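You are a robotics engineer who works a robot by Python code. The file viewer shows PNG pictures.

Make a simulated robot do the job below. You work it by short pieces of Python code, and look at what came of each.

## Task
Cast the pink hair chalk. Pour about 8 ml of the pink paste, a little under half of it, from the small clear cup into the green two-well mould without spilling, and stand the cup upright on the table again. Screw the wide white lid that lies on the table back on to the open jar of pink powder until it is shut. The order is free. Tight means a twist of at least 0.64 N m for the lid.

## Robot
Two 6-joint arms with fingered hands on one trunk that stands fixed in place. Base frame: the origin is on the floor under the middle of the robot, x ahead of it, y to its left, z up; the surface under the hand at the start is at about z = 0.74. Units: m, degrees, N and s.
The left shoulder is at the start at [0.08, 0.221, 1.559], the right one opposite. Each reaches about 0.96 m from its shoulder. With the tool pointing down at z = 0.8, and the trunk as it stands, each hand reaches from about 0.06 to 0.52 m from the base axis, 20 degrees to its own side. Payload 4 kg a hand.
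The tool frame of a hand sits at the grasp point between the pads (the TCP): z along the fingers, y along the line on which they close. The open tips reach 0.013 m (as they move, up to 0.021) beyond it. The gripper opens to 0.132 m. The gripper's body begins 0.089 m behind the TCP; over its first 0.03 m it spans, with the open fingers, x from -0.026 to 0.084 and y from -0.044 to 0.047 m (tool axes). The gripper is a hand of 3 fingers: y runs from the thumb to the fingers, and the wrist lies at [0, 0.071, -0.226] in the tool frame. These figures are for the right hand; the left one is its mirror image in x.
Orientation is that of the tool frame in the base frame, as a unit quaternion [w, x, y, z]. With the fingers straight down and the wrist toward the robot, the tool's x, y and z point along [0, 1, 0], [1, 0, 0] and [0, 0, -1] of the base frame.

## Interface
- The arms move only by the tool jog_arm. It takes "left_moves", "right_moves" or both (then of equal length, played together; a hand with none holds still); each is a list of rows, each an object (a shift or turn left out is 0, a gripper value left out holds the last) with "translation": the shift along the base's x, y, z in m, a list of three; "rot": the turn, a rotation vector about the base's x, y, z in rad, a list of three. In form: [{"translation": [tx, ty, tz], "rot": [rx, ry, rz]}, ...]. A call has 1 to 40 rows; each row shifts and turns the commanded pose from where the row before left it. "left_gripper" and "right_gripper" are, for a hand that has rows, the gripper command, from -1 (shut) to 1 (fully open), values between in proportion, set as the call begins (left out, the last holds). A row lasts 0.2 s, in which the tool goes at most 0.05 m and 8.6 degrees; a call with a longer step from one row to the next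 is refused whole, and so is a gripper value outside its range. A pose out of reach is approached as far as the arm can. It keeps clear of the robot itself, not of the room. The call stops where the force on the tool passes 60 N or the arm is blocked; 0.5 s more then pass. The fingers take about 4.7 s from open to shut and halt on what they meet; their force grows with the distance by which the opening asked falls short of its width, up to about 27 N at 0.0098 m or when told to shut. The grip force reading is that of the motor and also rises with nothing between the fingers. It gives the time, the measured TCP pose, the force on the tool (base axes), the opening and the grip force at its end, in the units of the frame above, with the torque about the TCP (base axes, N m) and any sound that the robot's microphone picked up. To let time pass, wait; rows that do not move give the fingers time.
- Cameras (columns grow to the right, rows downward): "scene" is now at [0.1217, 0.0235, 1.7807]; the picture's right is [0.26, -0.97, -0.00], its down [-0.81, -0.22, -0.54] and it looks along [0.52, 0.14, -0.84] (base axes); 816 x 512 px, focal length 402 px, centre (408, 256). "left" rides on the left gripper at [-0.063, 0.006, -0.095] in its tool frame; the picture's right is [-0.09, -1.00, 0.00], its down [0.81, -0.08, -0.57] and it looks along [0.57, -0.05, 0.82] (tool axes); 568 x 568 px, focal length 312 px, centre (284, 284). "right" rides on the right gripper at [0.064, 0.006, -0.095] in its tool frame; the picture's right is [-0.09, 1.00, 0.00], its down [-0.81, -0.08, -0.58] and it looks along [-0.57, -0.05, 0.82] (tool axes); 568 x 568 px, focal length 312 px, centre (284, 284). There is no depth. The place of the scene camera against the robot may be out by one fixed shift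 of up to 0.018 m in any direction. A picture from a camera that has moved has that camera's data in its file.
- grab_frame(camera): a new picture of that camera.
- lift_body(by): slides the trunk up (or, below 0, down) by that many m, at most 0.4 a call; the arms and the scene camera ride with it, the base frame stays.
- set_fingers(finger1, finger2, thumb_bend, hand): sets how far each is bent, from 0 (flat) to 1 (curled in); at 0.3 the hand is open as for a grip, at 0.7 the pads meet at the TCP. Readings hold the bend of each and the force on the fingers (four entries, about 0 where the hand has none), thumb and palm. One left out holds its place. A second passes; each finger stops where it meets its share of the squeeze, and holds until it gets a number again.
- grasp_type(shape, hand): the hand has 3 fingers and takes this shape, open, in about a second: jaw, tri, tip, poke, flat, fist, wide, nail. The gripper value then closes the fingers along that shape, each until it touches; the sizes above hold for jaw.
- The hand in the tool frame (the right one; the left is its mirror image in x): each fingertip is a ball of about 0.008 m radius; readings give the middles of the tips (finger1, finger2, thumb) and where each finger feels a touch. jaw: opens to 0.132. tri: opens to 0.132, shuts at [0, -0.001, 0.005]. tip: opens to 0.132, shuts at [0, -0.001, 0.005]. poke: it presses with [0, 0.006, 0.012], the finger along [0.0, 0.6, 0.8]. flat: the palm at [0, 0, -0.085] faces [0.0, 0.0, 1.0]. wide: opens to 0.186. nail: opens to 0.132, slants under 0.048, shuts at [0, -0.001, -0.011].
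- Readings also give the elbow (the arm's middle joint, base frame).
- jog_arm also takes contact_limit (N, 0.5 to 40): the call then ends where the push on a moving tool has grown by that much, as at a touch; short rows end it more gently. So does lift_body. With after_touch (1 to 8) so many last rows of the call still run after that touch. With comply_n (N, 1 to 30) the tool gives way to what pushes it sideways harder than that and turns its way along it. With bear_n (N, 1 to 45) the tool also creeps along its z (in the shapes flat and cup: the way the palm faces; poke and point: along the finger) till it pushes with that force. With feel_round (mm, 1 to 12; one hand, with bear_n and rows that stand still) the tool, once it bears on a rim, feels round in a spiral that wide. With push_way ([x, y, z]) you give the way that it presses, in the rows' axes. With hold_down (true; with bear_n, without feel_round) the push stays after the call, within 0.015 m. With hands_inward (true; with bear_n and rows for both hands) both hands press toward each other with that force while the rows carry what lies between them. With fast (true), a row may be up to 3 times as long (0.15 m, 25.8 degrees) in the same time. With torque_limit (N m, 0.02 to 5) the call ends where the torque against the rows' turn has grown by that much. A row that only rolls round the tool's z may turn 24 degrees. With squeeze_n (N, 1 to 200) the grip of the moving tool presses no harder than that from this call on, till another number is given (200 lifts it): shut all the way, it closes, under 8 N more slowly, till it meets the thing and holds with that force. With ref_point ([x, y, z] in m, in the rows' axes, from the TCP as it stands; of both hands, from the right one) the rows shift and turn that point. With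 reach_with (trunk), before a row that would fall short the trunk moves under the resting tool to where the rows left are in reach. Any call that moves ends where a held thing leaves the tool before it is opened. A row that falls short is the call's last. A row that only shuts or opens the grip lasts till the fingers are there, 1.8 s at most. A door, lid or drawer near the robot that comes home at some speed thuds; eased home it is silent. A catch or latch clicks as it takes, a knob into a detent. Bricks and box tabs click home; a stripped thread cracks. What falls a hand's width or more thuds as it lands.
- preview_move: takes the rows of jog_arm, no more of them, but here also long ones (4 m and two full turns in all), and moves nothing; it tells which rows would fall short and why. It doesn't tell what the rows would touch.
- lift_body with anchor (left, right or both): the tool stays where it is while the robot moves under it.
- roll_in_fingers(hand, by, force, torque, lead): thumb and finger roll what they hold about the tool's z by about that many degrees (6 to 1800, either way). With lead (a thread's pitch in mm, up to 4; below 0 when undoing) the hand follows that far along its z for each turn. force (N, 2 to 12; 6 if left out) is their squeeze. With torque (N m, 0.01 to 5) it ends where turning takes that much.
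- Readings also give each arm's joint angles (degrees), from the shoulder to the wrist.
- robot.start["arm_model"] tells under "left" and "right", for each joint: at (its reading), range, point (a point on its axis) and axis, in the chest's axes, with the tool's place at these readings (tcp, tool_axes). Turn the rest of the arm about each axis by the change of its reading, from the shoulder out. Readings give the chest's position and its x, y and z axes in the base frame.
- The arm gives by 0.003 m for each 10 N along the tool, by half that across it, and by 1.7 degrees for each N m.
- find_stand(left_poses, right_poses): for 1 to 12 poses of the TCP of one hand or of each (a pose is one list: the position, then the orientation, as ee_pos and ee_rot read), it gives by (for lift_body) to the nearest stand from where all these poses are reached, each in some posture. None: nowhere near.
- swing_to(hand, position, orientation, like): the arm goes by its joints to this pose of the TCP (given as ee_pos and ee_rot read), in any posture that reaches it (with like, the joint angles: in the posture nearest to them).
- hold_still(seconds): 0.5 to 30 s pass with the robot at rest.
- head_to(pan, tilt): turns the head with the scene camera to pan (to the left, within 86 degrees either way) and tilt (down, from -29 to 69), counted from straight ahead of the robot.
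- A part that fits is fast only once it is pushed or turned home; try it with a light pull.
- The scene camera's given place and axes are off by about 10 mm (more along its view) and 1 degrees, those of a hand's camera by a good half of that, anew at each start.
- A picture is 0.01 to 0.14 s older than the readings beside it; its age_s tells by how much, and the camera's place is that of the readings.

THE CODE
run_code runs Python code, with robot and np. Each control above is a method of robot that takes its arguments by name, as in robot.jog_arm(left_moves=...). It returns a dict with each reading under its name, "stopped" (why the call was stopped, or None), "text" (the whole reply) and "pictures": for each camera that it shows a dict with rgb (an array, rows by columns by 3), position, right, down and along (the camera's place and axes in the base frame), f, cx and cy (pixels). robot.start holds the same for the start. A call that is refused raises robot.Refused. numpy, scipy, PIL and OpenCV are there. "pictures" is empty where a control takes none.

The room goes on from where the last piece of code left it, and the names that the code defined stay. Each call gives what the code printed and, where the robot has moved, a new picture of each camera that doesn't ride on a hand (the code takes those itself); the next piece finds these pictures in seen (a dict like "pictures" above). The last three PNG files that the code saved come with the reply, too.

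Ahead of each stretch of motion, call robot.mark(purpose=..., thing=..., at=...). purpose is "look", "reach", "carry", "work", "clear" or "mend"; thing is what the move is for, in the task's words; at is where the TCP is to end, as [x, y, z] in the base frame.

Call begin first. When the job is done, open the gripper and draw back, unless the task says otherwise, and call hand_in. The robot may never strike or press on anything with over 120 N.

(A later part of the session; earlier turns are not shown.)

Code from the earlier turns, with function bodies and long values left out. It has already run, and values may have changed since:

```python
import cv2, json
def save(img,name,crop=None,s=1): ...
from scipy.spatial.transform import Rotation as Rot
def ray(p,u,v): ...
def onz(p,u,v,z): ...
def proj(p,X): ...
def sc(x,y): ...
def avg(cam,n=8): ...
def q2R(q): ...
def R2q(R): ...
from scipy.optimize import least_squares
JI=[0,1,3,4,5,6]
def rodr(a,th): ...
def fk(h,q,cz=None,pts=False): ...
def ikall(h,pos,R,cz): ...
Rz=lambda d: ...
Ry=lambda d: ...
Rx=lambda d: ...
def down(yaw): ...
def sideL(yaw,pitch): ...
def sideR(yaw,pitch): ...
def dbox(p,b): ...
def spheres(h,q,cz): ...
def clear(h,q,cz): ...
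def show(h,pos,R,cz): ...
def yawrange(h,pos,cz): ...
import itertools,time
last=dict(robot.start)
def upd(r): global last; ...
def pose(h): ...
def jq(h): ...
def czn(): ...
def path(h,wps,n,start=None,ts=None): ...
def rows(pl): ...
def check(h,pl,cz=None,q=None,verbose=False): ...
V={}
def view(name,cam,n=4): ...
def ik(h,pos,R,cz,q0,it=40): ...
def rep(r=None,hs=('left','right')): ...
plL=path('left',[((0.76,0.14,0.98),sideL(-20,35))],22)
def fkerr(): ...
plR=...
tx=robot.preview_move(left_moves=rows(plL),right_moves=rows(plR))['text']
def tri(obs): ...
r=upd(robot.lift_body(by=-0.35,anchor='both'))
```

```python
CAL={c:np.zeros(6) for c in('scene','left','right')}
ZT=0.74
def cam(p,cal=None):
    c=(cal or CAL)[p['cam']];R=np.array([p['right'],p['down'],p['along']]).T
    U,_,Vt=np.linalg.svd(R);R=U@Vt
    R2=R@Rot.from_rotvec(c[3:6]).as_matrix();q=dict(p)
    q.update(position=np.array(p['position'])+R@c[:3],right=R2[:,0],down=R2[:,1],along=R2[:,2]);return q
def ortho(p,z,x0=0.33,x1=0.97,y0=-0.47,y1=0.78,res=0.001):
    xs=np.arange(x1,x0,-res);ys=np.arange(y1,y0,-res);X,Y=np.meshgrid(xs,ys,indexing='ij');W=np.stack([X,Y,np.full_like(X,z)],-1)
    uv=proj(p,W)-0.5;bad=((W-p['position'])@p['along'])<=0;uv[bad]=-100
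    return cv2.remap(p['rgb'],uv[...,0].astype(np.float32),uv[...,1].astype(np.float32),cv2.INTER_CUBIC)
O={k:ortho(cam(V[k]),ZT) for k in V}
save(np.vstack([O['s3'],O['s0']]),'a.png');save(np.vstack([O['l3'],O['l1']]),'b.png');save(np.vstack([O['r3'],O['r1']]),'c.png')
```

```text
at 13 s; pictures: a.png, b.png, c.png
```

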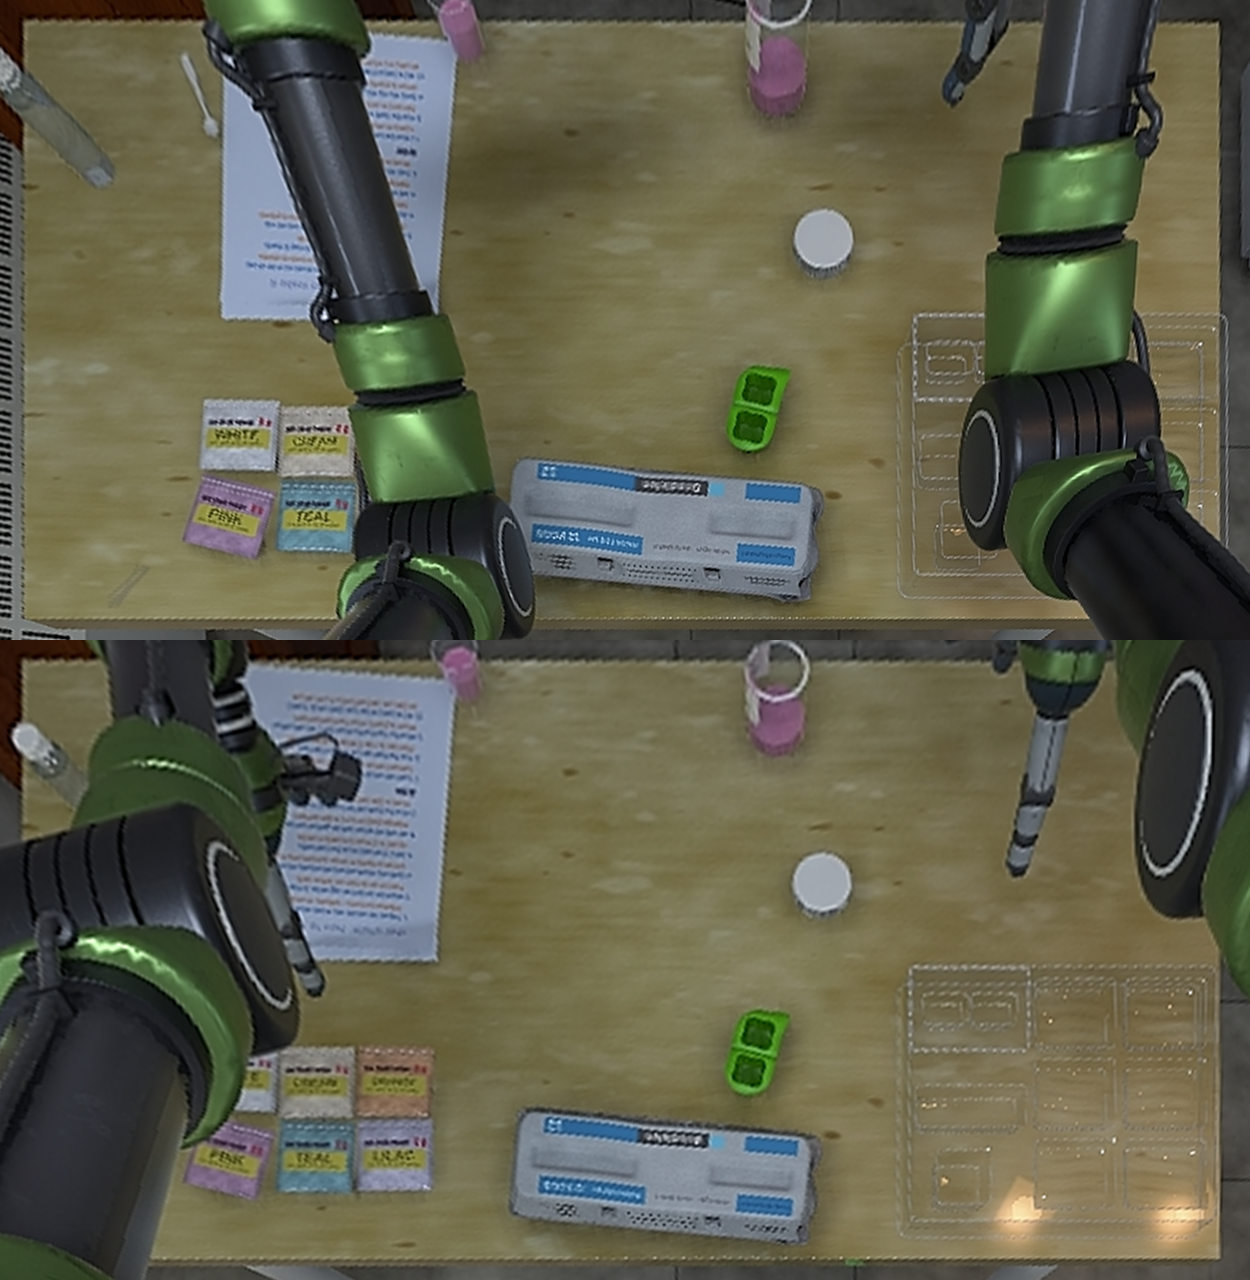

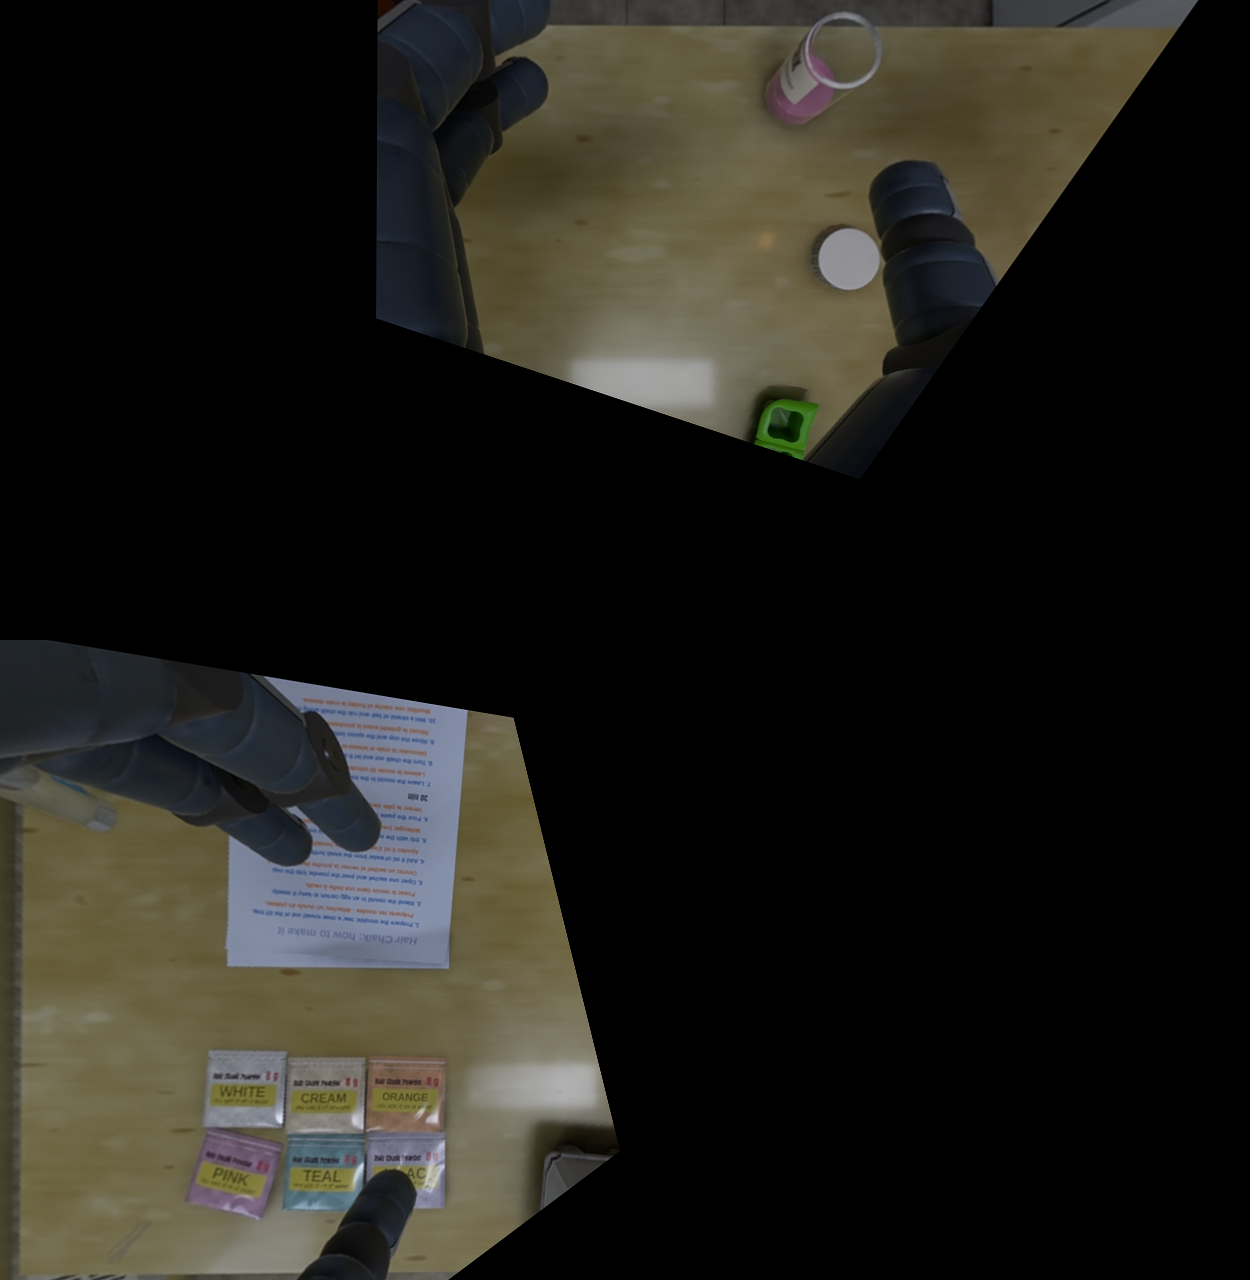

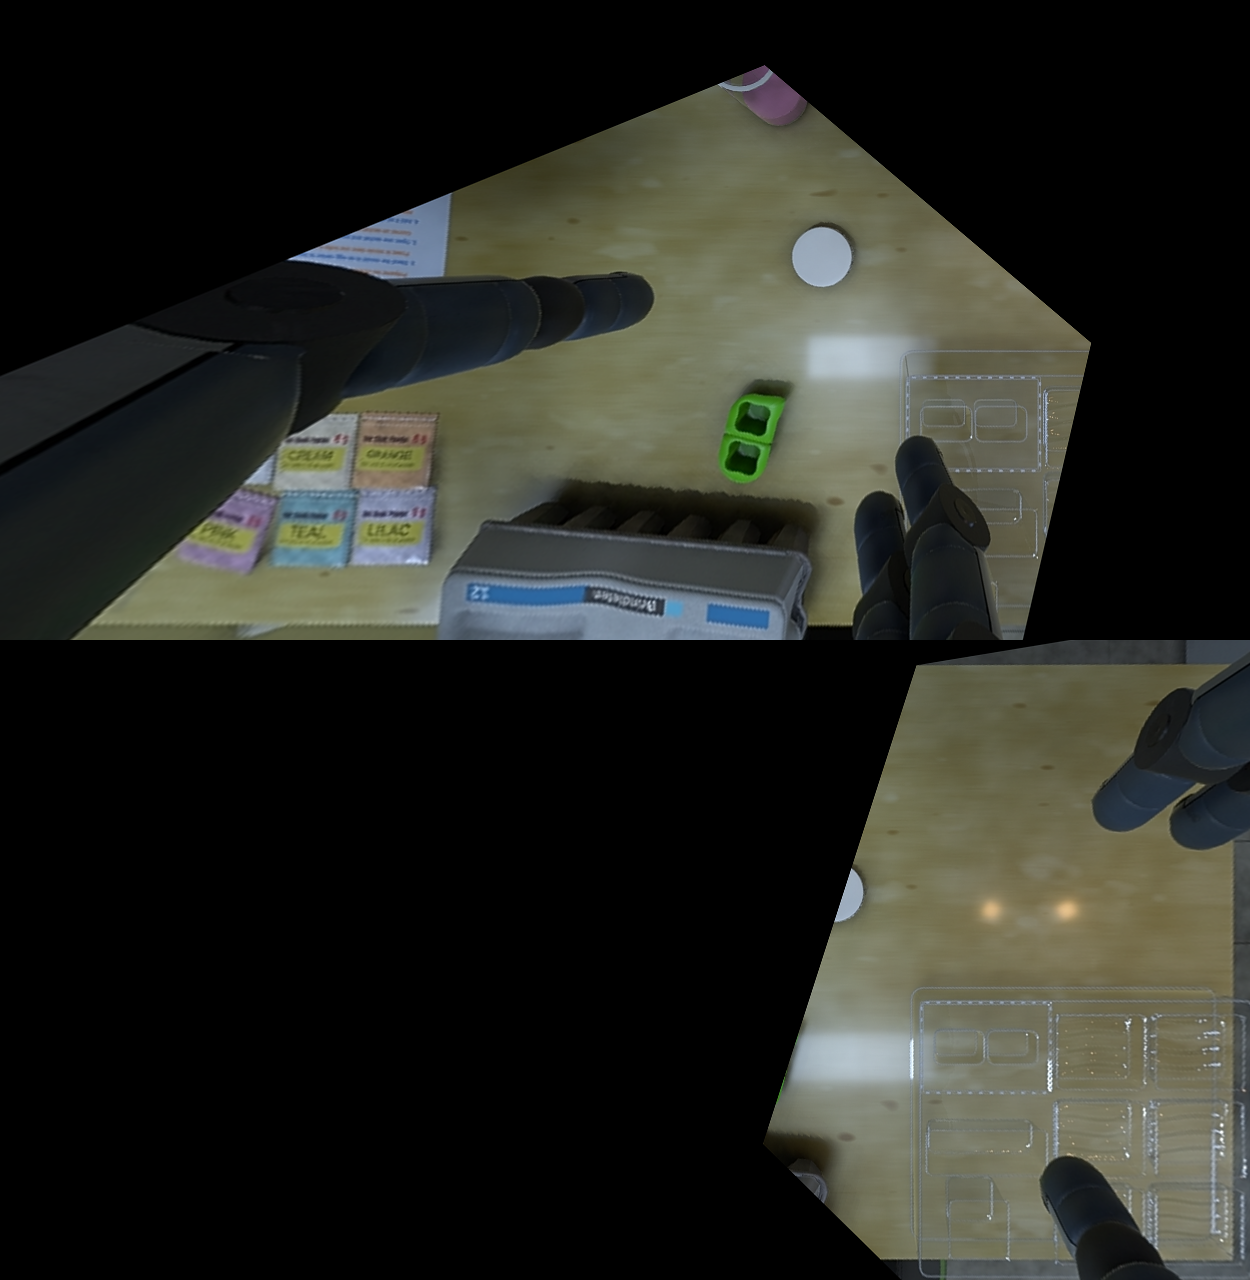

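```python
X1,Y1=0.97,0.78
def ofeat(p):
    c=cam(p);o=ortho(c,ZT).astype(np.float32);g=np.log(o[...,1]+o[...,2]+20)
    hsv=cv2.cvtColor(cv2.GaussianBlur(o,(0,0),1).astype(np.uint8),cv2.COLOR_RGB2HSV)
    wood=(hsv[...,0]>12)&(hsv[...,0]<40)&(hsv[...,1]>45)&(hsv[...,2]>50)
    xs=X1-np.arange(o.shape[0])*.001;ys=Y1-np.arange(o.shape[1])*.001;X,Y=np.meshgrid(xs,ys,indexing='ij')
    paper=(X>.63)&(X<.935)&(Y>.30)&(Y<.57)&(hsv[...,2]>75)&(o[...,0]>60)&(o[...,2]>70)
    ok=(wood|cv2.morphologyEx(paper.astype(np.uint8),cv2.MORPH_CLOSE,np.ones((9,9))).astype(bool))&(X<.94)&(X>.355)&(Y>-.44)&(Y<.745)&~((X<.67)&(Y<-.11))&~((X<.59)&(X>.39)&(Y>.31)&(Y<.62))
    ok=cv2.erode(cv2.morphologyEx(ok.astype(np.uint8),cv2.MORPH_CLOSE,np.ones((5,5))),np.ones((9,9)))
    w=ok.astype(np.float32);bl=lambda s:cv2.GaussianBlur(g*w,(0,0),s)/(cv2.GaussianBlur(w,(0,0),s)+1e-4)
    return c,((bl(1.5)-bl(6))*w).astype(np.float32),ok
def match(a,b,F,hw=20,sr=20,th=0.78):
    ca,fa,oa=F[a];cb,fb,ob=F[b];out=[]
    okk=cv2.erode(oa,np.ones((2*hw+1,)*2))&cv2.erode(ob,np.ones((2*hw+1,)*2))
    for i in range(hw+sr,fa.shape[0]-hw-sr,20):
        for j in range(hw+sr,fa.shape[1]-hw-sr,20):
            if not okk[i,j]:continue
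            T=fa[i-hw:i+hw+1,j-hw:j+hw+1]
            m=cv2.matchTemplate(fb[i-hw-sr:i+hw+sr+1,j-hw-sr:j+hw+sr+1],T,cv2.TM_CCOEFF_NORMED)
            k,l=np.unravel_index(m.argmax(),m.shape)
            if m[k,l]<th or min(k,l)<1 or max(k,l)>2*sr-1:continue
            cxx=2*m[k,l]-m[k,l+1]-m[k,l-1];cyy=2*m[k,l]-m[k+1,l]-m[k-1,l]
            if min(cxx,cyy)<0.012:continue
            di=k-sr+0.5*(m[k+1,l]-m[k-1,l])/cyy;dj=l-sr+0.5*(m[k,l+1]-m[k,l-1])/cxx
            out.append(np.r_[proj(ca,[X1-i*.001,Y1-j*.001,ZT]),proj(cb,[X1-(i+di)*.001,Y1-(j+dj)*.001,ZT])])
    return np.array(out)
use=['s0','s3','l0','l1','l3','r0','r1','r3']
F={k:ofeat(V[k]) for k in use};M={}
for a,b in itertools.combinations(use,2):
    m=match(a,b,F)
    if len(m)>=3:M[a,b]=m
print({k:len(v) for k,v in M.items()})
def onzv(p,uv,z):
    d=p['along']+np.outer((uv[:,0]-p['cx'])/p['f'],p['right'])+np.outer((uv[:,1]-p['cy'])/p['f'],p['down'])
    return p['position']+d*((z-p['position'][2])/d[:,2])[:,None]
def unpack(x): return dict(scene=x[:6],left=x[6:12],right=x[12:18]),x[18]
SIG=np.r_[[.012]*3,[.017]*3,[.004]*3,[.008]*3,[.004]*3,[.008]*3]
def resid(x,det=False):
    cal,z=unpack(x);C={k:cam(V[k],cal) for k in use};o=[]
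    for (a,b),m in M.items():
        d=(onzv(C[a],m[:,:2],z)-onzv(C[b],m[:,2:],z))[:,:2]
        if det:print(a,b,len(m),np.median(d,0)*1000,np.median(np.abs(d-np.median(d,0)),0)*1000)
        o.append(d.ravel()/.001*min(1,np.sqrt(15/len(m))))
    return np.concatenate(o+[x[:18]/SIG,[(z-.74)/.01]])
s=least_squares(resid,np.r_[np.zeros(18),.74],loss='soft_l1',x_scale=.01);print(unpack(s.x));resid(s.x,True)
print(np.sqrt(np.diag(np.linalg.inv(s.jac.T@s.jac))))
calA,zA=unpack(s.x)
def tipov(k,cal,name):
    p=V[k];im=cv2.resize(np.clip(p['rgb'].astype(float)*1.6,0,255).astype(np.uint8)[170:360],None,fx=3,fy=3,interpolation=cv2.INTER_CUBIC)
    for c,col in((cam(p,{p['cam']:np.zeros(6)}),(255,0,0)),(cam(p,cal),(0,255,0))):
        for t in p['tips']:
            X=p['tp']+p['tR']@t;d=X-c['position'];d/=np.linalg.norm(d);a=np.cross(d,[0,0,1.]);a/=np.linalg.norm(a);b=np.cross(d,a)
            for th in np.linspace(0,6.28,40):
                u=proj(c,X+.008*(a*np.cos(th)+b*np.sin(th)));cv2.circle(im,(int(u[0]*3),int((u[1]-170)*3)),1,col,-1)
    save(im,name)
tipov('l3',calA,'a.png');tipov('r3',calA,'b.png')
```

```text
{('s0', 's3'): 163, ('s0', 'l0'): 42, ('s0', 'l1'): 47, ('s0', 'l3'): 57, ('s0', 'r0'): 25, ('s0', 'r1'): 23, ('s0', 'r3'): 44, ('s3', 'l0'): 61, ('s3', 'l1'): 70, ('s3', 'l3'): 53, ('s3', 'r0'): 11, ('s3', 'r1'): 9, ('s3', 'r3'): 40, ('l0', 'l1'): 93, ('l1', 'r3'): 4, ('l3', 'r0'): 14, ('l3', 'r1'): 15, ('l3', 'r3'): 35, ('r0', 'r1'): 57}
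({'scene': array([ 0.0019,  0.0025,  0.001 , -0.0008,  0.0045,  0.0022]), 'left': array([-0.0092,  0.0014,  0.0104,  0.0113, -0.0004,  0.0019]), 'right': array([ 0.0015, -0.0043, -0.002 ,  0.007 , -0.0053,  0.0009])}, np.float64(0.7364355480562879))
s0 s3 163 [0.0105 0.0242] [0.0874 0.2803]
s0 l0 42 [-0.0304 -0.2823] [0.1348 0.2196]
s0 l1 47 [0.0747 0.5244] [0.1335 0.2428]
s0 l3 57 [ 0.0754 -0.1421] [0.1568 0.192 ]
s0 r0 25 [-0.1842  0.3063] [0.1138 0.2709]
s0 r1 23 [ 0.1975 -0.4497] [0.133 0.396]
s0 r3 44 [0.0551 0.1216] [0.1725 0.2232]
s3 l0 61 [-0.0928 -0.3289] [0.244  0.3696]
s3 l1 70 [-0.1087  0.3423] [0.205  0.3572]
s3 l3 53 [ 0.078  -0.0425] [0.1252 0.2351]
s3 r0 11 [-0.231  0.289] [0.0651 0.2123]
s3 r1 9 [ 0.0675 -0.8454] [0.1747 0.1853]
s3 r3 40 [0.0539 0.1332] [0.1587 0.1433]
l0 l1 93 [-0.0957  0.9742] [0.133  0.2102]
l1 r3 4 [ 0.0781 -0.5846] [0.107  0.2188]
l3 r0 14 [-0.2172  0.4188] [0.052  0.1779]
l3 r1 15 [ 0.2667 -0.3615] [0.1241 0.3315]
l3 r3 35 [0.0348 0.0974] [0.1568 0.1575]
r0 r1 57 [ 0.4644 -0.8586] [0.0818 0.1969]
[0.001  0.0012 0.0005 0.0008 0.0007 0.0006 0.0006 0.0005 0.0007 0.0013 0.001  0.0009 0.0006 0.0007 0.0005 0.0017 0.0012 0.001  0.0011]
at 13 s; pictures: a.png, b.png
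```

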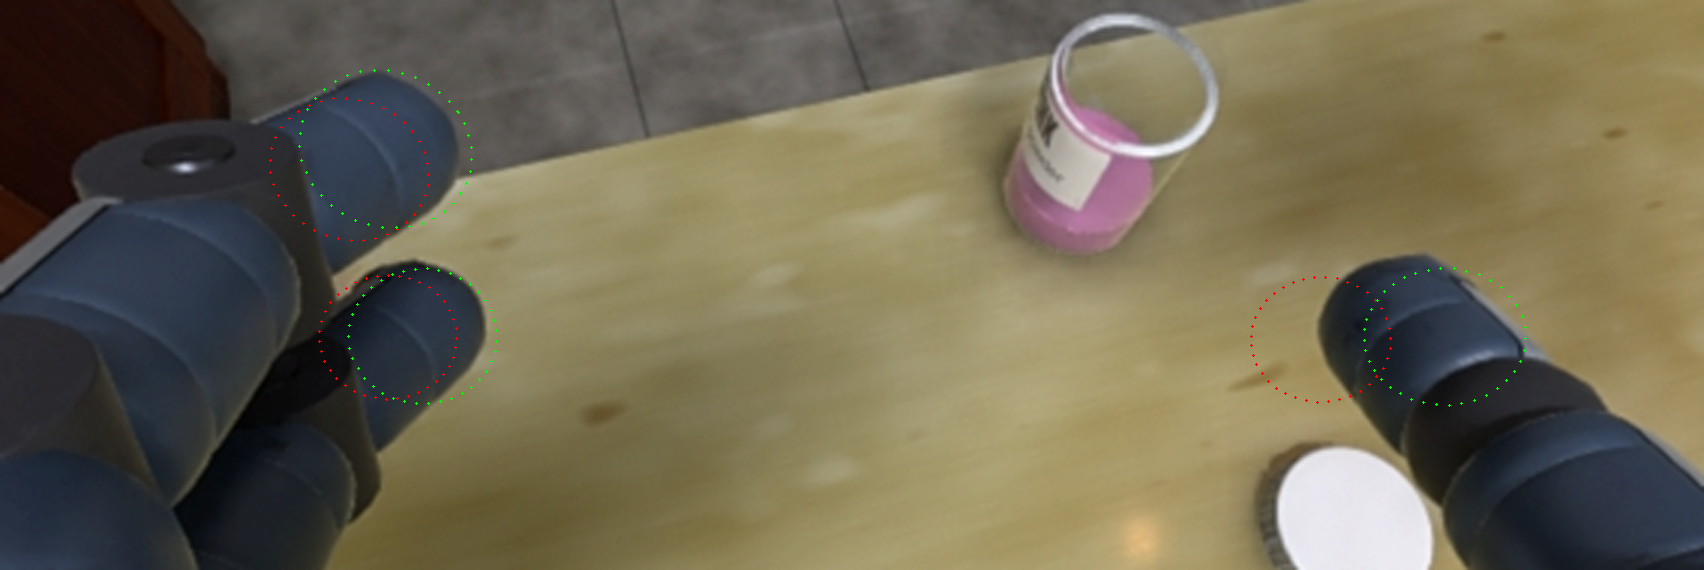

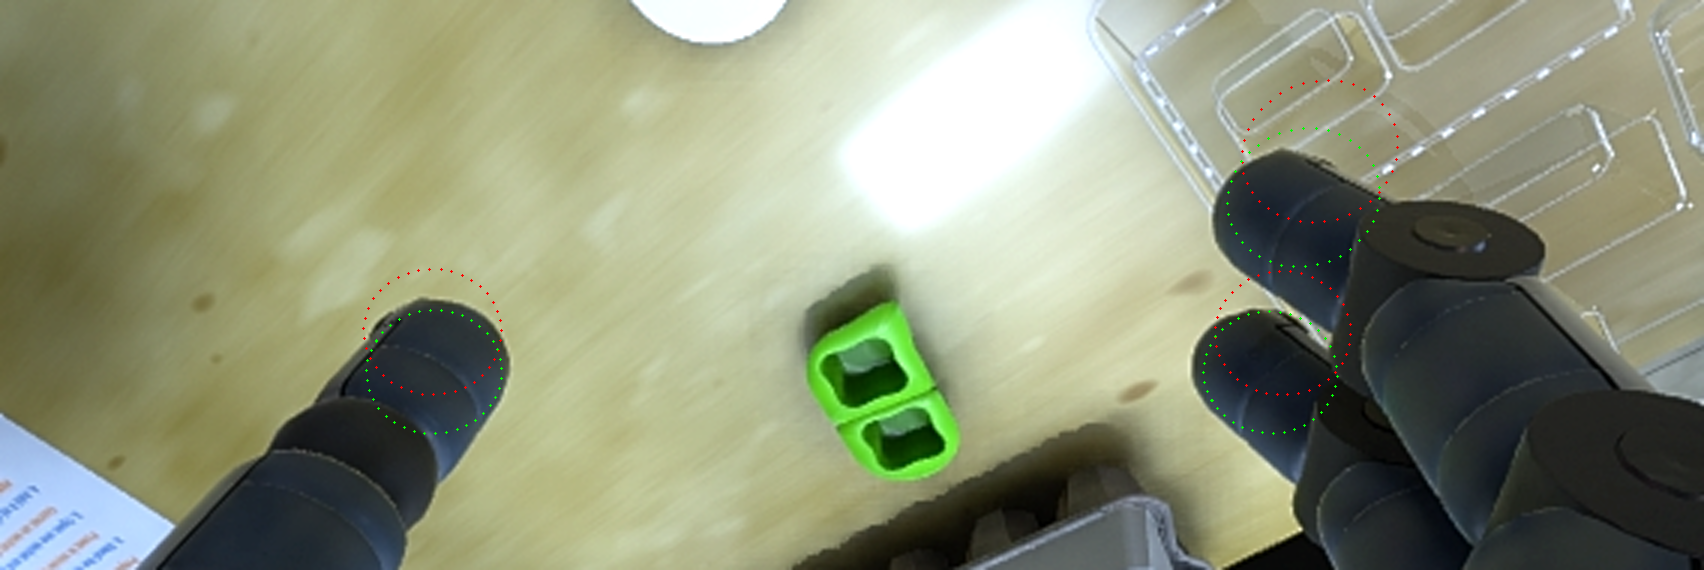

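```python
from scipy.ndimage import map_coordinates,gaussian_filter
def samp(g,uv): return map_coordinates(g,[uv[...,1]-.5,uv[...,0]-.5],order=1,mode='nearest')
TIPC={'l3':[((125,220),-30),((139,280),-40),((464,279),-125)],'r3':[((430,242),-150),((419,293),-135),((147,291),-55)],
      'l0':[((78,218),-40),((96,277),-55),((505,281),-105)],'r0':[((485,241),-130),((469,292),-115),((98,295),-70)]}
def tipedges(k):
    p=V[k];g=gaussian_filter(p['rgb'][...,0].astype(float),.7);out=[]
    for (c,a0) in TIPC[k]:
        pts=[]
        for a in np.radians(a0+np.arange(-80,81,10)):
            rr=np.arange(14,36,.25);uv=np.array(c)+np.outer(rr,[np.cos(a),np.sin(a)]);v=samp(g,uv);d=np.gradient(v)
            if d.max()>1.0:pts.append(uv[d.argmax()])
        out.append(np.array(pts))
    return out
TE={k:tipedges(k) for k in TIPC}
def nomtips(k):
    h=V[k]['cam'];w=V[k]['state'][h+'_grip_width'];sg=1 if h=='right' else -1
    return np.array([[.012*sg,w/2+.0077,.005],[-.012*sg,w/2+.0077,.005],[0,-w/2-.0087,.004]])
for k in TIPC:print(k,(V[k]['tips']-nomtips(k))*1000)
def rays(p,uv):
    d=p['along']+np.outer((uv[:,0]-p['cx'])/p['f'],p['right'])+np.outer((uv[:,1]-p['cy'])/p['f'],p['down']);return d/np.linalg.norm(d,axis=1)[:,None]
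for k in ['l0','l1','l2','l3','r0','r1','r2','r3']:
    p=V[k];print(k,p['tR'].T@(p['position']-p['tp']),p['tR'].T@p['along'],p['tR'].T@p['right'])
def tipres(cal,r,dz):
    o=[]
    for k,E in TE.items():
        p=V[k];c=cam(p,cal)
        for t,e in zip(nomtips(k),E):
            X=p['tp']+p['tR']@(t+[0,0,dz])-c['position'];d=rays(c,e)
            o.append((np.linalg.norm(np.cross(d,X),axis=1)-r)/.001)
    return np.concatenate(o)
def resid2(x,det=False):
    cal,z=unpack(x);C={k:cam(V[k],cal) for k in use};o=[]
    for i,k in enumerate(use):C[k]['position']=C[k]['position']+x[21+3*i:24+3*i]
    for (a,b),m in M.items():
        d=(onzv(C[a],m[:,:2],z)-onzv(C[b],m[:,2:],z))[:,:2]
        if det:print(a,b,len(m),np.median(d,0)*1000,np.median(np.abs(d-np.median(d,0)),0)*1000)
        o.append(d.ravel()/.0007*min(1,np.sqrt(15/len(m))))
    return np.concatenate(o+[x[:18]/SIG,[(z-.74)/.01,(x[19]-.008)/.001,x[20]/.001],x[21:]/.0008,tipres(cal,x[19],x[20])])
s=least_squares(resid2,np.r_[np.zeros(18),.74,.008,0,np.zeros(3*len(use))],loss='soft_l1',x_scale=.01);print(unpack(s.x),s.x[19:21]);print(s.x[21:].reshape(-1,3)*1000)
print(np.sqrt(np.diag(np.linalg.inv(s.jac.T@s.jac)))[:21])
calA,zA=unpack(s.x);print('tip rms',np.median(np.abs(tipres(calA,*s.x[19:21]))))
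tipov('l3',calA,'a.png');tipov('r3',calA,'b.png');tipov('l0',calA,'c.png')
```

```text
l3 [[ 0.  -0.5 -0.4]
 [-0.1  0.   0.3]
 [ 0.4 -1.  -0.1]]
r3 [[ 0.8 -0.1  1.4]
 [-0.1 -0.3  0.8]
 [-0.4  0.6  0.2]]
l0 [[ 0.    0.55  0.3 ]
 [-0.2  -0.15  0.  ]
 [ 0.2   0.25  0.5 ]]
r0 [[ 0.4 -0.3 -0.3]
 [ 0.1  0.5  0. ]
 [ 0.   0.  -0.5]]
l0 [-0.0628  0.0059 -0.0943] [ 0.5723 -0.0542  0.8182] [-0.0928 -0.9957 -0.0011]
l1 [-0.0629  0.006  -0.0931] [ 0.5722 -0.053   0.8183] [-0.0919 -0.9958 -0.0003]
l2 [-0.0611  0.005  -0.095 ] [ 0.5719 -0.0532  0.8185] [-0.0912 -0.9959 -0.0011]
l3 [-0.0627  0.0054 -0.0945] [ 0.5729 -0.0534  0.818 ] [-0.0917 -0.9958 -0.0008]
r0 [ 0.0655  0.0048 -0.0938] [-0.5745 -0.0535  0.8168] [-0.0922  0.9958  0.0005]
r1 [ 0.0645  0.0044 -0.0936] [-0.5698 -0.055   0.8199] [-0.0913  0.9958  0.0034]
r2 [ 0.062   0.0052 -0.0941] [-0.573  -0.0519  0.818 ] [-0.0936  0.9957 -0.0024]
r3 [ 0.0618  0.0048 -0.0941] [-0.5725 -0.054   0.8181] [-0.0949  0.9955 -0.0009]
({'scene': array([ 0.0037,  0.0021, -0.0005, -0.0005,  0.0036,  0.0004]), 'left': array([-0.0064,  0.002 ,  0.0077,  0.0121,  0.    ,  0.0003]), 'right': array([ 0.0015, -0.0031, -0.0047,  0.0046, -0.0031, -0.0009])}, np.float64(0.7403959330217861)) [0.0085 0.0003]
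[[-0.0752 -0.0144 -0.477 ]
 [ 0.0706 -0.0033  0.4724]
 [ 0.698  -0.5502  0.8833]
 [ 0.6312  0.6107  0.92  ]
 [ 0.6378  1.2138  0.0243]
 [-1.2362 -0.1594 -0.7785]
 [-0.7647 -0.7881 -0.5327]
 [-0.3127  0.0354 -0.2279]]
[0.0016 0.0013 0.0018 0.0009 0.0013 0.001  0.0002 0.0005 0.0008 0.0012 0.0008 0.0013 0.0003 0.0006 0.0008 0.0013 0.0013 0.0012 0.0012 0.0002 0.0008]
tip rms 0.5066939693673198
at 13 s; pictures: a.png, b.png, c.png
```

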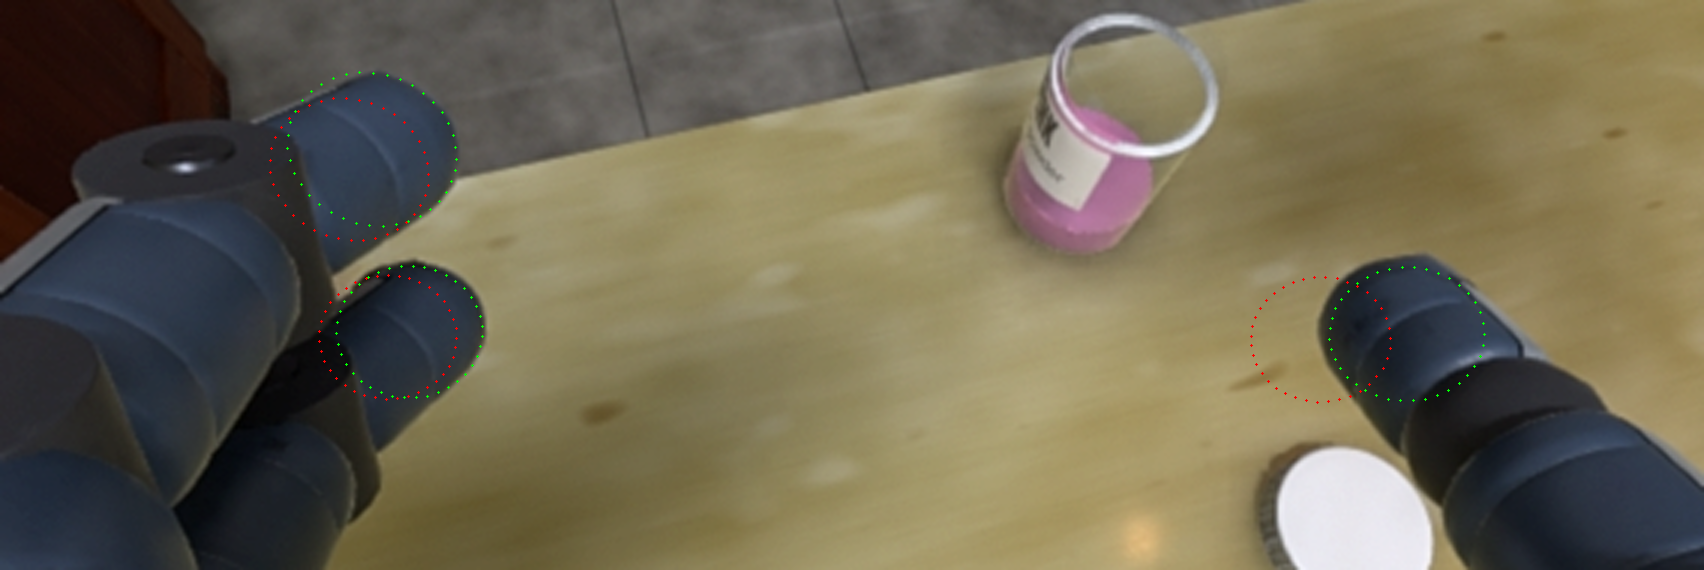

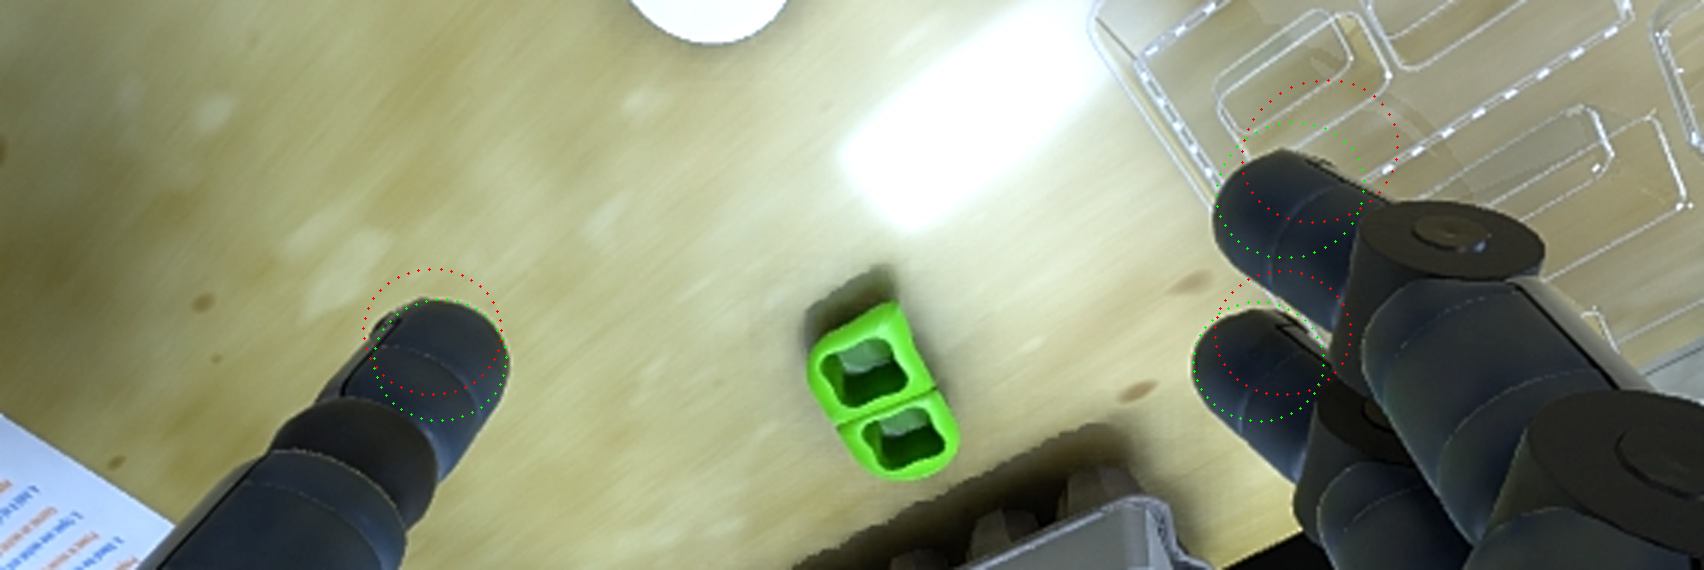

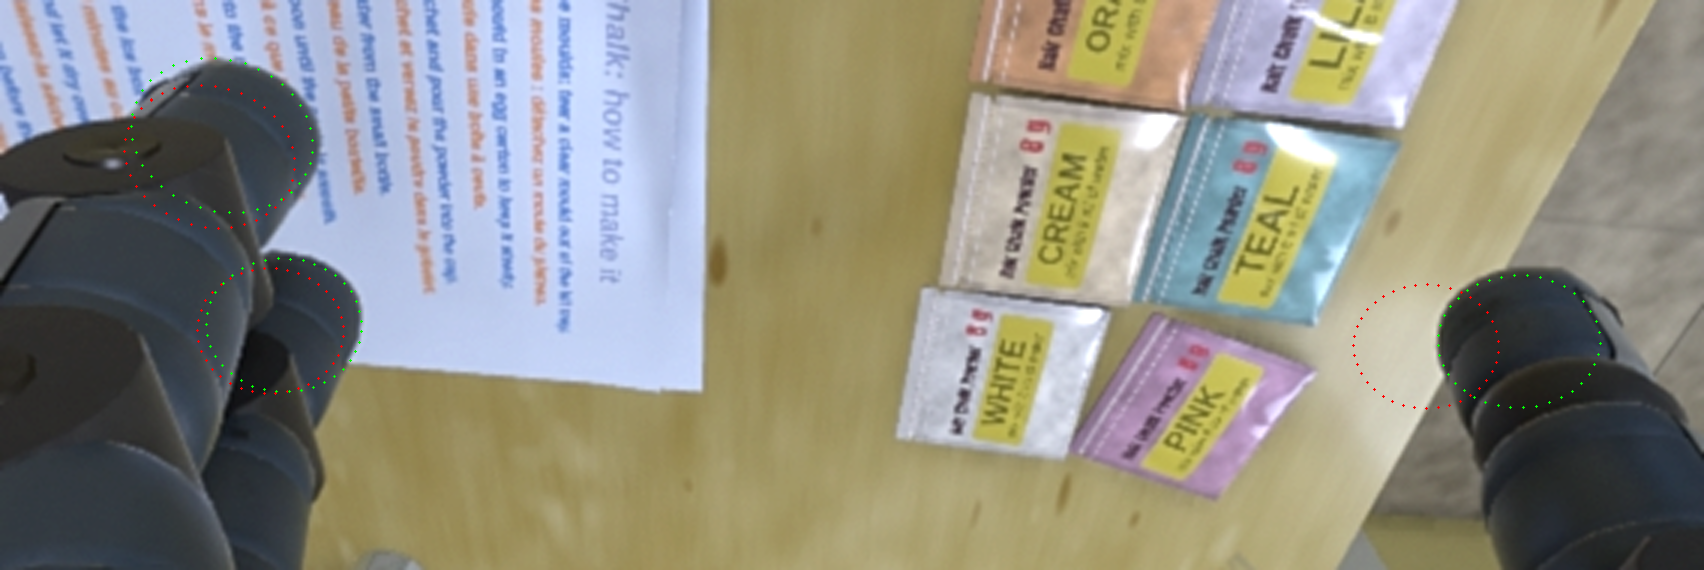

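```python
CT={}
for h in('left','right'):
    ks=[k for k in V if V[k]['cam']==h]
    t=np.mean([V[k]['tR'].T@(V[k]['position']-V[k]['tp']) for k in ks],0)
    Rm=Rot.from_matrix([V[k]['tR'].T@np.array([V[k]['right'],V[k]['down'],V[k]['along']]).T for k in ks]).mean().as_matrix()
    CT[h]=((t+np.array([-.063,.006,-.095] if h=='left' else [.064,.006,-.095]))/2,Rm)
def toolfromcam(p):
    t,Rm=CT[p['cam']];R=Rot.from_matrix(np.array([p['right'],p['down'],p['along']]).T).as_matrix()@Rm.T
    return p['position']-R@t,R
for k in V:
    if V[k]['cam']!='scene':
        h=V[k]['cam'];a=toolfromcam(V[k])[0];sx=V[k]['state'];f_=fk(h,np.array(sx[h+'_joint angles'])[JI],sx['chest position'][2])[0]
        print(k,'cam',a,'read',sx[h+'_ee_pos'],'fk-cam',f_-a)
        V[k]['tp'],V[k]['tR']=toolfromcam(V[k])
s=least_squares(resid2,s.x,loss='soft_l1',x_scale=.01);print(unpack(s.x),s.x[19:21]);sBA=s.x.copy()
CAL,ZT=unpack(sBA)
def circ(c,r,a,R=np.eye(3)): return np.asarray(c)+r*(np.outer(np.cos(a),R[:,0])+np.outer(np.sin(a),R[:,1]))
def edges(k,c,r,mode,rng=5,ang=None,ch=None,R=np.eye(3),thr=1.0):
    p=cam(V[k]);im=p['rgb'].astype(float);g=gaussian_filter(ch(im) if ch else im[...,2],.6)
    a=np.radians(np.arange(0,360,6) if ang is None else ang);u=proj(p,circ(c,r,a,R));t=proj(p,circ(c,r,a+.01,R))-u
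    n=np.c_[t[:,1],-t[:,0]];n/=np.linalg.norm(n,axis=1)[:,None];n*=np.sign(((u-proj(p,c))*n).sum(1))[:,None];out=[]
    for ui,ni in zip(u,n):
        rr=np.arange(-rng,rng+.01,.2);uv=ui+np.outer(rr,ni)
        if uv.min()<1 or uv[:,0].max()>g.shape[1]-1 or uv[:,1].max()>g.shape[0]-1:continue
        v=samp(g,uv);d={'fall':-np.gradient(v),'rise':np.gradient(v),'peak':(v-np.median(v))/8}[mode];i=d.argmax()
        if d[i]>thr and 0<i<len(rr)-1:
            lo,hi=i,i
            while lo>0 and d[lo-1]>.6*d[i]:lo-=1
            while hi<len(rr)-1 and d[hi+1]>.6*d[i]:hi+=1
            w=d[lo:hi+1]-.6*d[i];out.append((uv[lo:hi+1]*w[:,None]).sum(0)/w.sum())
    return np.array(out)
def fitcirc(E,x0,fix={}):
    def f(x):
        o=[]
        for k,e in E.items():
            p=cam(V[k]);X=onzv(p,e,x[2]);o.append((np.linalg.norm(X[:,:2]-x[:2],axis=1)-x[3])/(.0003+.0005*np.linalg.norm(p['position']-x[:3])))
        return np.concatenate(o+[[(x[i]-v)/1e-5 for i,v in fix.items()]])
    s=least_squares(f,x0,loss='cauchy',x_scale=.001);return s.x,np.median(np.abs(s.fun))
def overlay(k,curves,name,box=None,s=4,gain=1.4,pts=None,pad=25):
    p=cam(V[k]);U=[proj(p,c) for c in curves]
    if box is None:
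        A=np.vstack(U);box=(max(0,int(A[:,0].min()-pad)),max(0,int(A[:,1].min()-pad)),int(A[:,0].max()+pad),int(A[:,1].max()+pad))
    im=cv2.resize(np.clip(p['rgb'][box[1]:box[3],box[0]:box[2]]*float(gain),0,255).astype(np.uint8),None,fx=s,fy=s,interpolation=cv2.INTER_CUBIC)
    cols=[(255,0,0),(0,255,255),(255,255,0),(0,0,255),(0,255,0)]
    for i,u in enumerate(U):
        for q in np.atleast_2d(u):cv2.circle(im,(int((q[0]-box[0])*s),int((q[1]-box[1])*s)),1,cols[i%5],-1)
    if pts is not None:
        for q in pts:cv2.circle(im,(int((q[0]-box[0])*s),int((q[1]-box[1])*s)),1,(0,255,0),-1)
    if name:save(im,name)
    return im
def mosaic(ims,name):
    H=max(i.shape[0] for i in ims);save(np.hstack([np.pad(i,((0,H-i.shape[0]),(0,4),(0,0))) for i in ims]),name)
A36=np.radians(np.arange(0,360,8))
c0=tri([(cam(V['l3']),722/1.6,552/1.6),(cam(V['r3']),375/1.6,243/1.6),(cam(V['s3']),507.5,206)]);print(c0)
x=np.r_[c0[0],.029]
for it in range(2): x,e=fitcirc({k:edges(k,x[:3],x[3],'fall',3) for k in['l3','r3','s3','s0','r1']},x)
LID=x;print('lid',x,e)
c0=tri([(cam(V['l3']),605/1.6,317/1.6),(cam(V['s3']),502,131),(cam(V['s0']),455+482/20,208+330/20)]);print(c0)
x=np.r_[c0[0],.027]
for it in range(3): x,e=fitcirc({k:edges(k,x[:3],x[3],'peak',6 if k=='r3' else 3) for k in['l3','r3','s3','s0']},x)
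JAR=x;print('jar rim',x,e)
mosaic([overlay(k,[circ(LID[:3],LID[3],A36),circ([*LID[:2],ZT],LID[3],A36)],None,s=s_,pad=10) for k,s_ in(('l3',6),('r3',6),('s3',10))],'a.png')
mosaic([overlay(k,[circ(JAR[:3],JAR[3],A36),circ([*JAR[:2],ZT],JAR[3]+.001,A36)],None,s=s_,pad=10) for k,s_ in(('l3',6),('r3',5),('s3',10))],'b.png')
```

```text
l0 cam [0.5992 0.369  0.9547] read [0.5992, 0.3691, 0.955] fk-cam [-0.0034 -0.0013  0.004 ]
r0 cam [ 0.6588 -0.1767  1.0183] read [0.6594, -0.1783, 1.0188] fk-cam [-0.0047 -0.0026  0.0026]
l1 cam [0.6221 0.3364 0.9582] read [0.6217, 0.3368, 0.9597] fk-cam [-0.0038 -0.0002  0.0039]
r1 cam [ 0.66   -0.1666  1.0136] read [0.6609, -0.1679, 1.0147] fk-cam [-0.0038 -0.0032  0.0032]
l2 cam [0.7573 0.1399 0.9824] read [0.7587, 0.1402, 0.9835] fk-cam [-0.0028 -0.0025  0.004 ]
r2 cam [ 0.685  -0.0809  0.9599] read [0.6864, -0.0819, 0.9602] fk-cam [-0.0022 -0.0023  0.0035]
l3 cam [0.7567 0.1381 0.9828] read [0.7568, 0.1385, 0.9829] fk-cam [-0.0028 -0.0006  0.0025]
r3 cam [ 0.6854 -0.081   0.9612] read [0.6867, -0.0826, 0.9615] fk-cam [-0.0036 -0.0025  0.0017]
({'scene': array([ 0.0042,  0.0019, -0.0006, -0.0005,  0.003 , -0.0003]), 'left': array([-0.0063,  0.0021,  0.0074,  0.0119,  0.0001, -0.0005]), 'right': array([ 0.0009, -0.0028, -0.0051,  0.0046, -0.0025, -0.0018])}, np.float64(0.7410216950699493)) [0.0081 0.0004]
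(array([ 0.7189, -0.0493,  0.7537]), [0.0013, 0.0014, 0.0009])
lid [ 0.7187 -0.049   0.7549  0.0285] 0.7465472069485308
(array([ 0.8754, -0.0034,  0.8201]), [0.0005, 0.0011, 0.0009])
jar rim [ 0.8753 -0.0033  0.8203  0.0268] 0.8858204688482479
at 13 s; pictures: a.png, b.png
```

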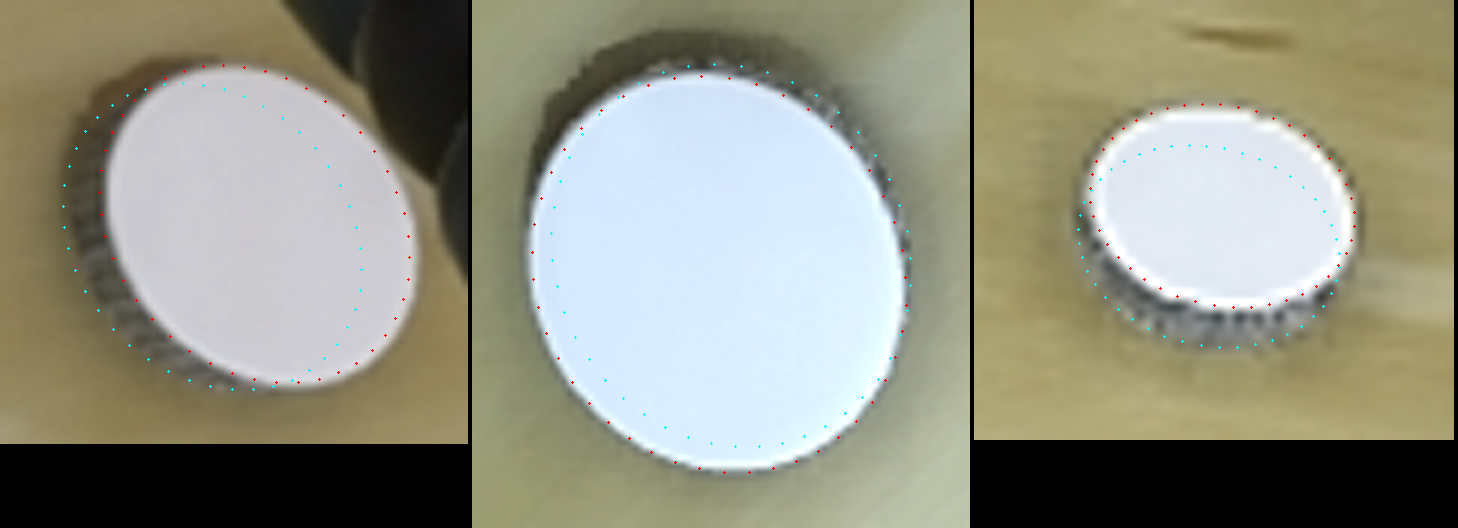

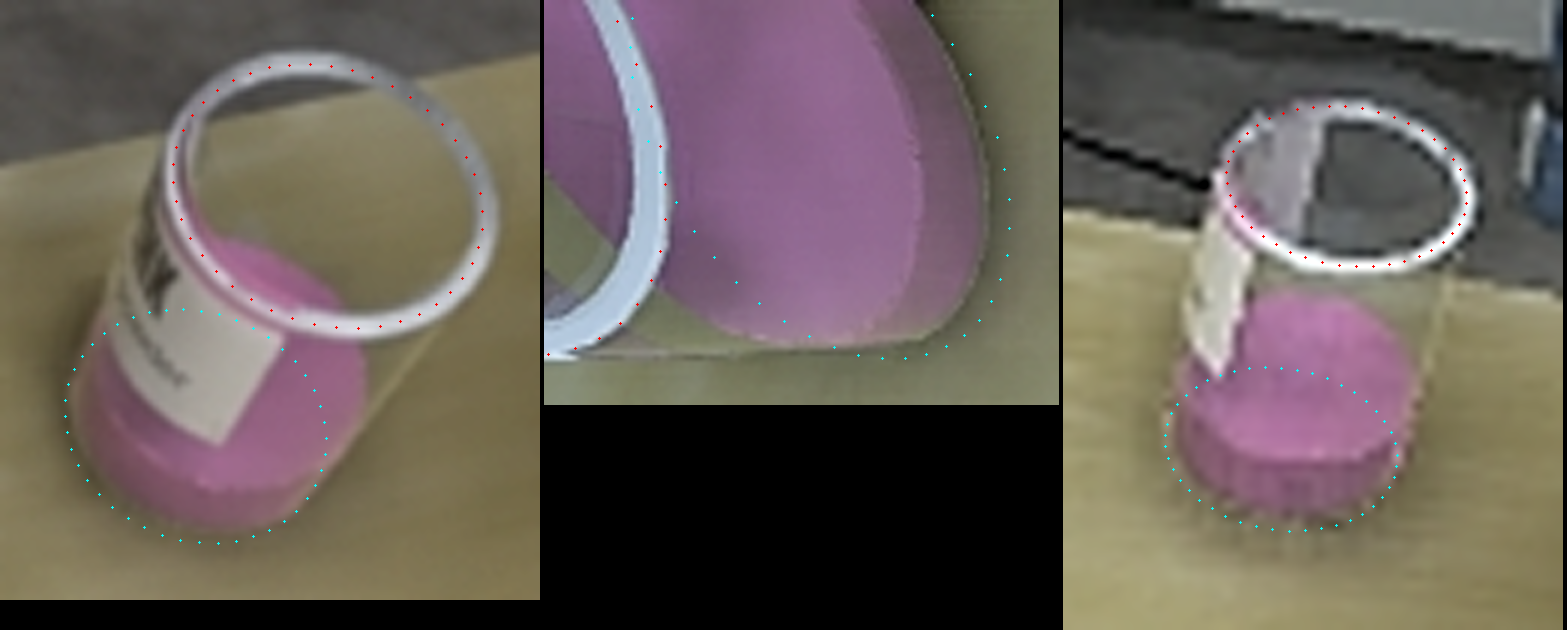

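```python
def G(w): return float(np.clip(w/.066-1,-1,1))
def go(L=None,R=None,n=12,force=False,**kw):
    a={}
    for h,w in(('left',L),('right',R)):
        if w is not None:
            pl=path(h,w,n);check(h,pl);a[h+'_moves']=rows(pl)
    tx=robot.preview_move(**a)['text']
    if 'every row is in reach' not in tx:
        print(tx)
        if not force: raise RuntimeError('short')
    r=upd(robot.jog_arm(**a,**kw));rep(r,[k[:-6] for k in a]);return r
def look(name,cams='lrs',n=3):
    for c in cams:
        h={'l':'left','r':'right','s':'scene'}[c];p=view(c+name,h,n)
        if c!='s':p['tp'],p['tR']=toolfromcam(p);print(' ',h,'tcp by cam',p['tp'])
robot.mark(purpose='reach',thing='wide white lid',at=[0.7187,-0.049,0.7555])
go(R=[((0.712,-0.055,0.86),down(-110)),((0.7187,-0.049,0.79),down(-105))],n=12,right_gripper=G(0.076))
look('4');print(last['right_fingertips'])
x=LID.copy()
for it in range(2): x,e=fitcirc({k:edges(k,x[:3],x[3],'fall',8) for k in['r4']},x,{2:LID[2]})
print(x,e)
for it in range(2): x,e=fitcirc({k:edges(k,x[:3],x[3],'fall',5) for k in['r4','r3']},x)
print(x,e)
overlay('r4',[circ(LID[:3],LID[3],A36)],'a.png',box=(0,0,568,568),s=1.7,gain=1.2)
```

```text
right end q [-10.  44.  60.  36. -86. 118.] maxerr 0.0002 max dq 4 clear (0.112, 'el', 'tray') step 0.020 2.8
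t 16.1 stopped None cz 1.2086
  right [0.7191, -0.0516, 0.7892] [0.002, 0.992, -0.129, -0.001] F [0.0, -0.4, 0.5] T [-0.05, 0.01, 0.02] w 0.0752 g 0.0 ff [0.1, 0.0, 0.0, 0.0, 0.1, 0.0] q [-9.3, 43.5, 0.0, 61.7, 35.8, -87.0, 118.2]
   > right joints allow a turn about the tool's z of: [50.0, -50.0]
  left tcp by cam [0.7579 0.1397 0.9819]
  right tcp by cam [ 0.7182 -0.0505  0.7887]
[[0.0121, 0.046, 0.0048], [-0.0121, 0.0464, 0.0063], [0.0001, -0.0471, 0.004]]
[ 0.7199 -0.0486  0.7549  0.0283] 0.10524952147076741
[ 0.7193 -0.0484  0.7535  0.0286] 0.21145166959516365
at 16 s; pictures: scene, a.png
```

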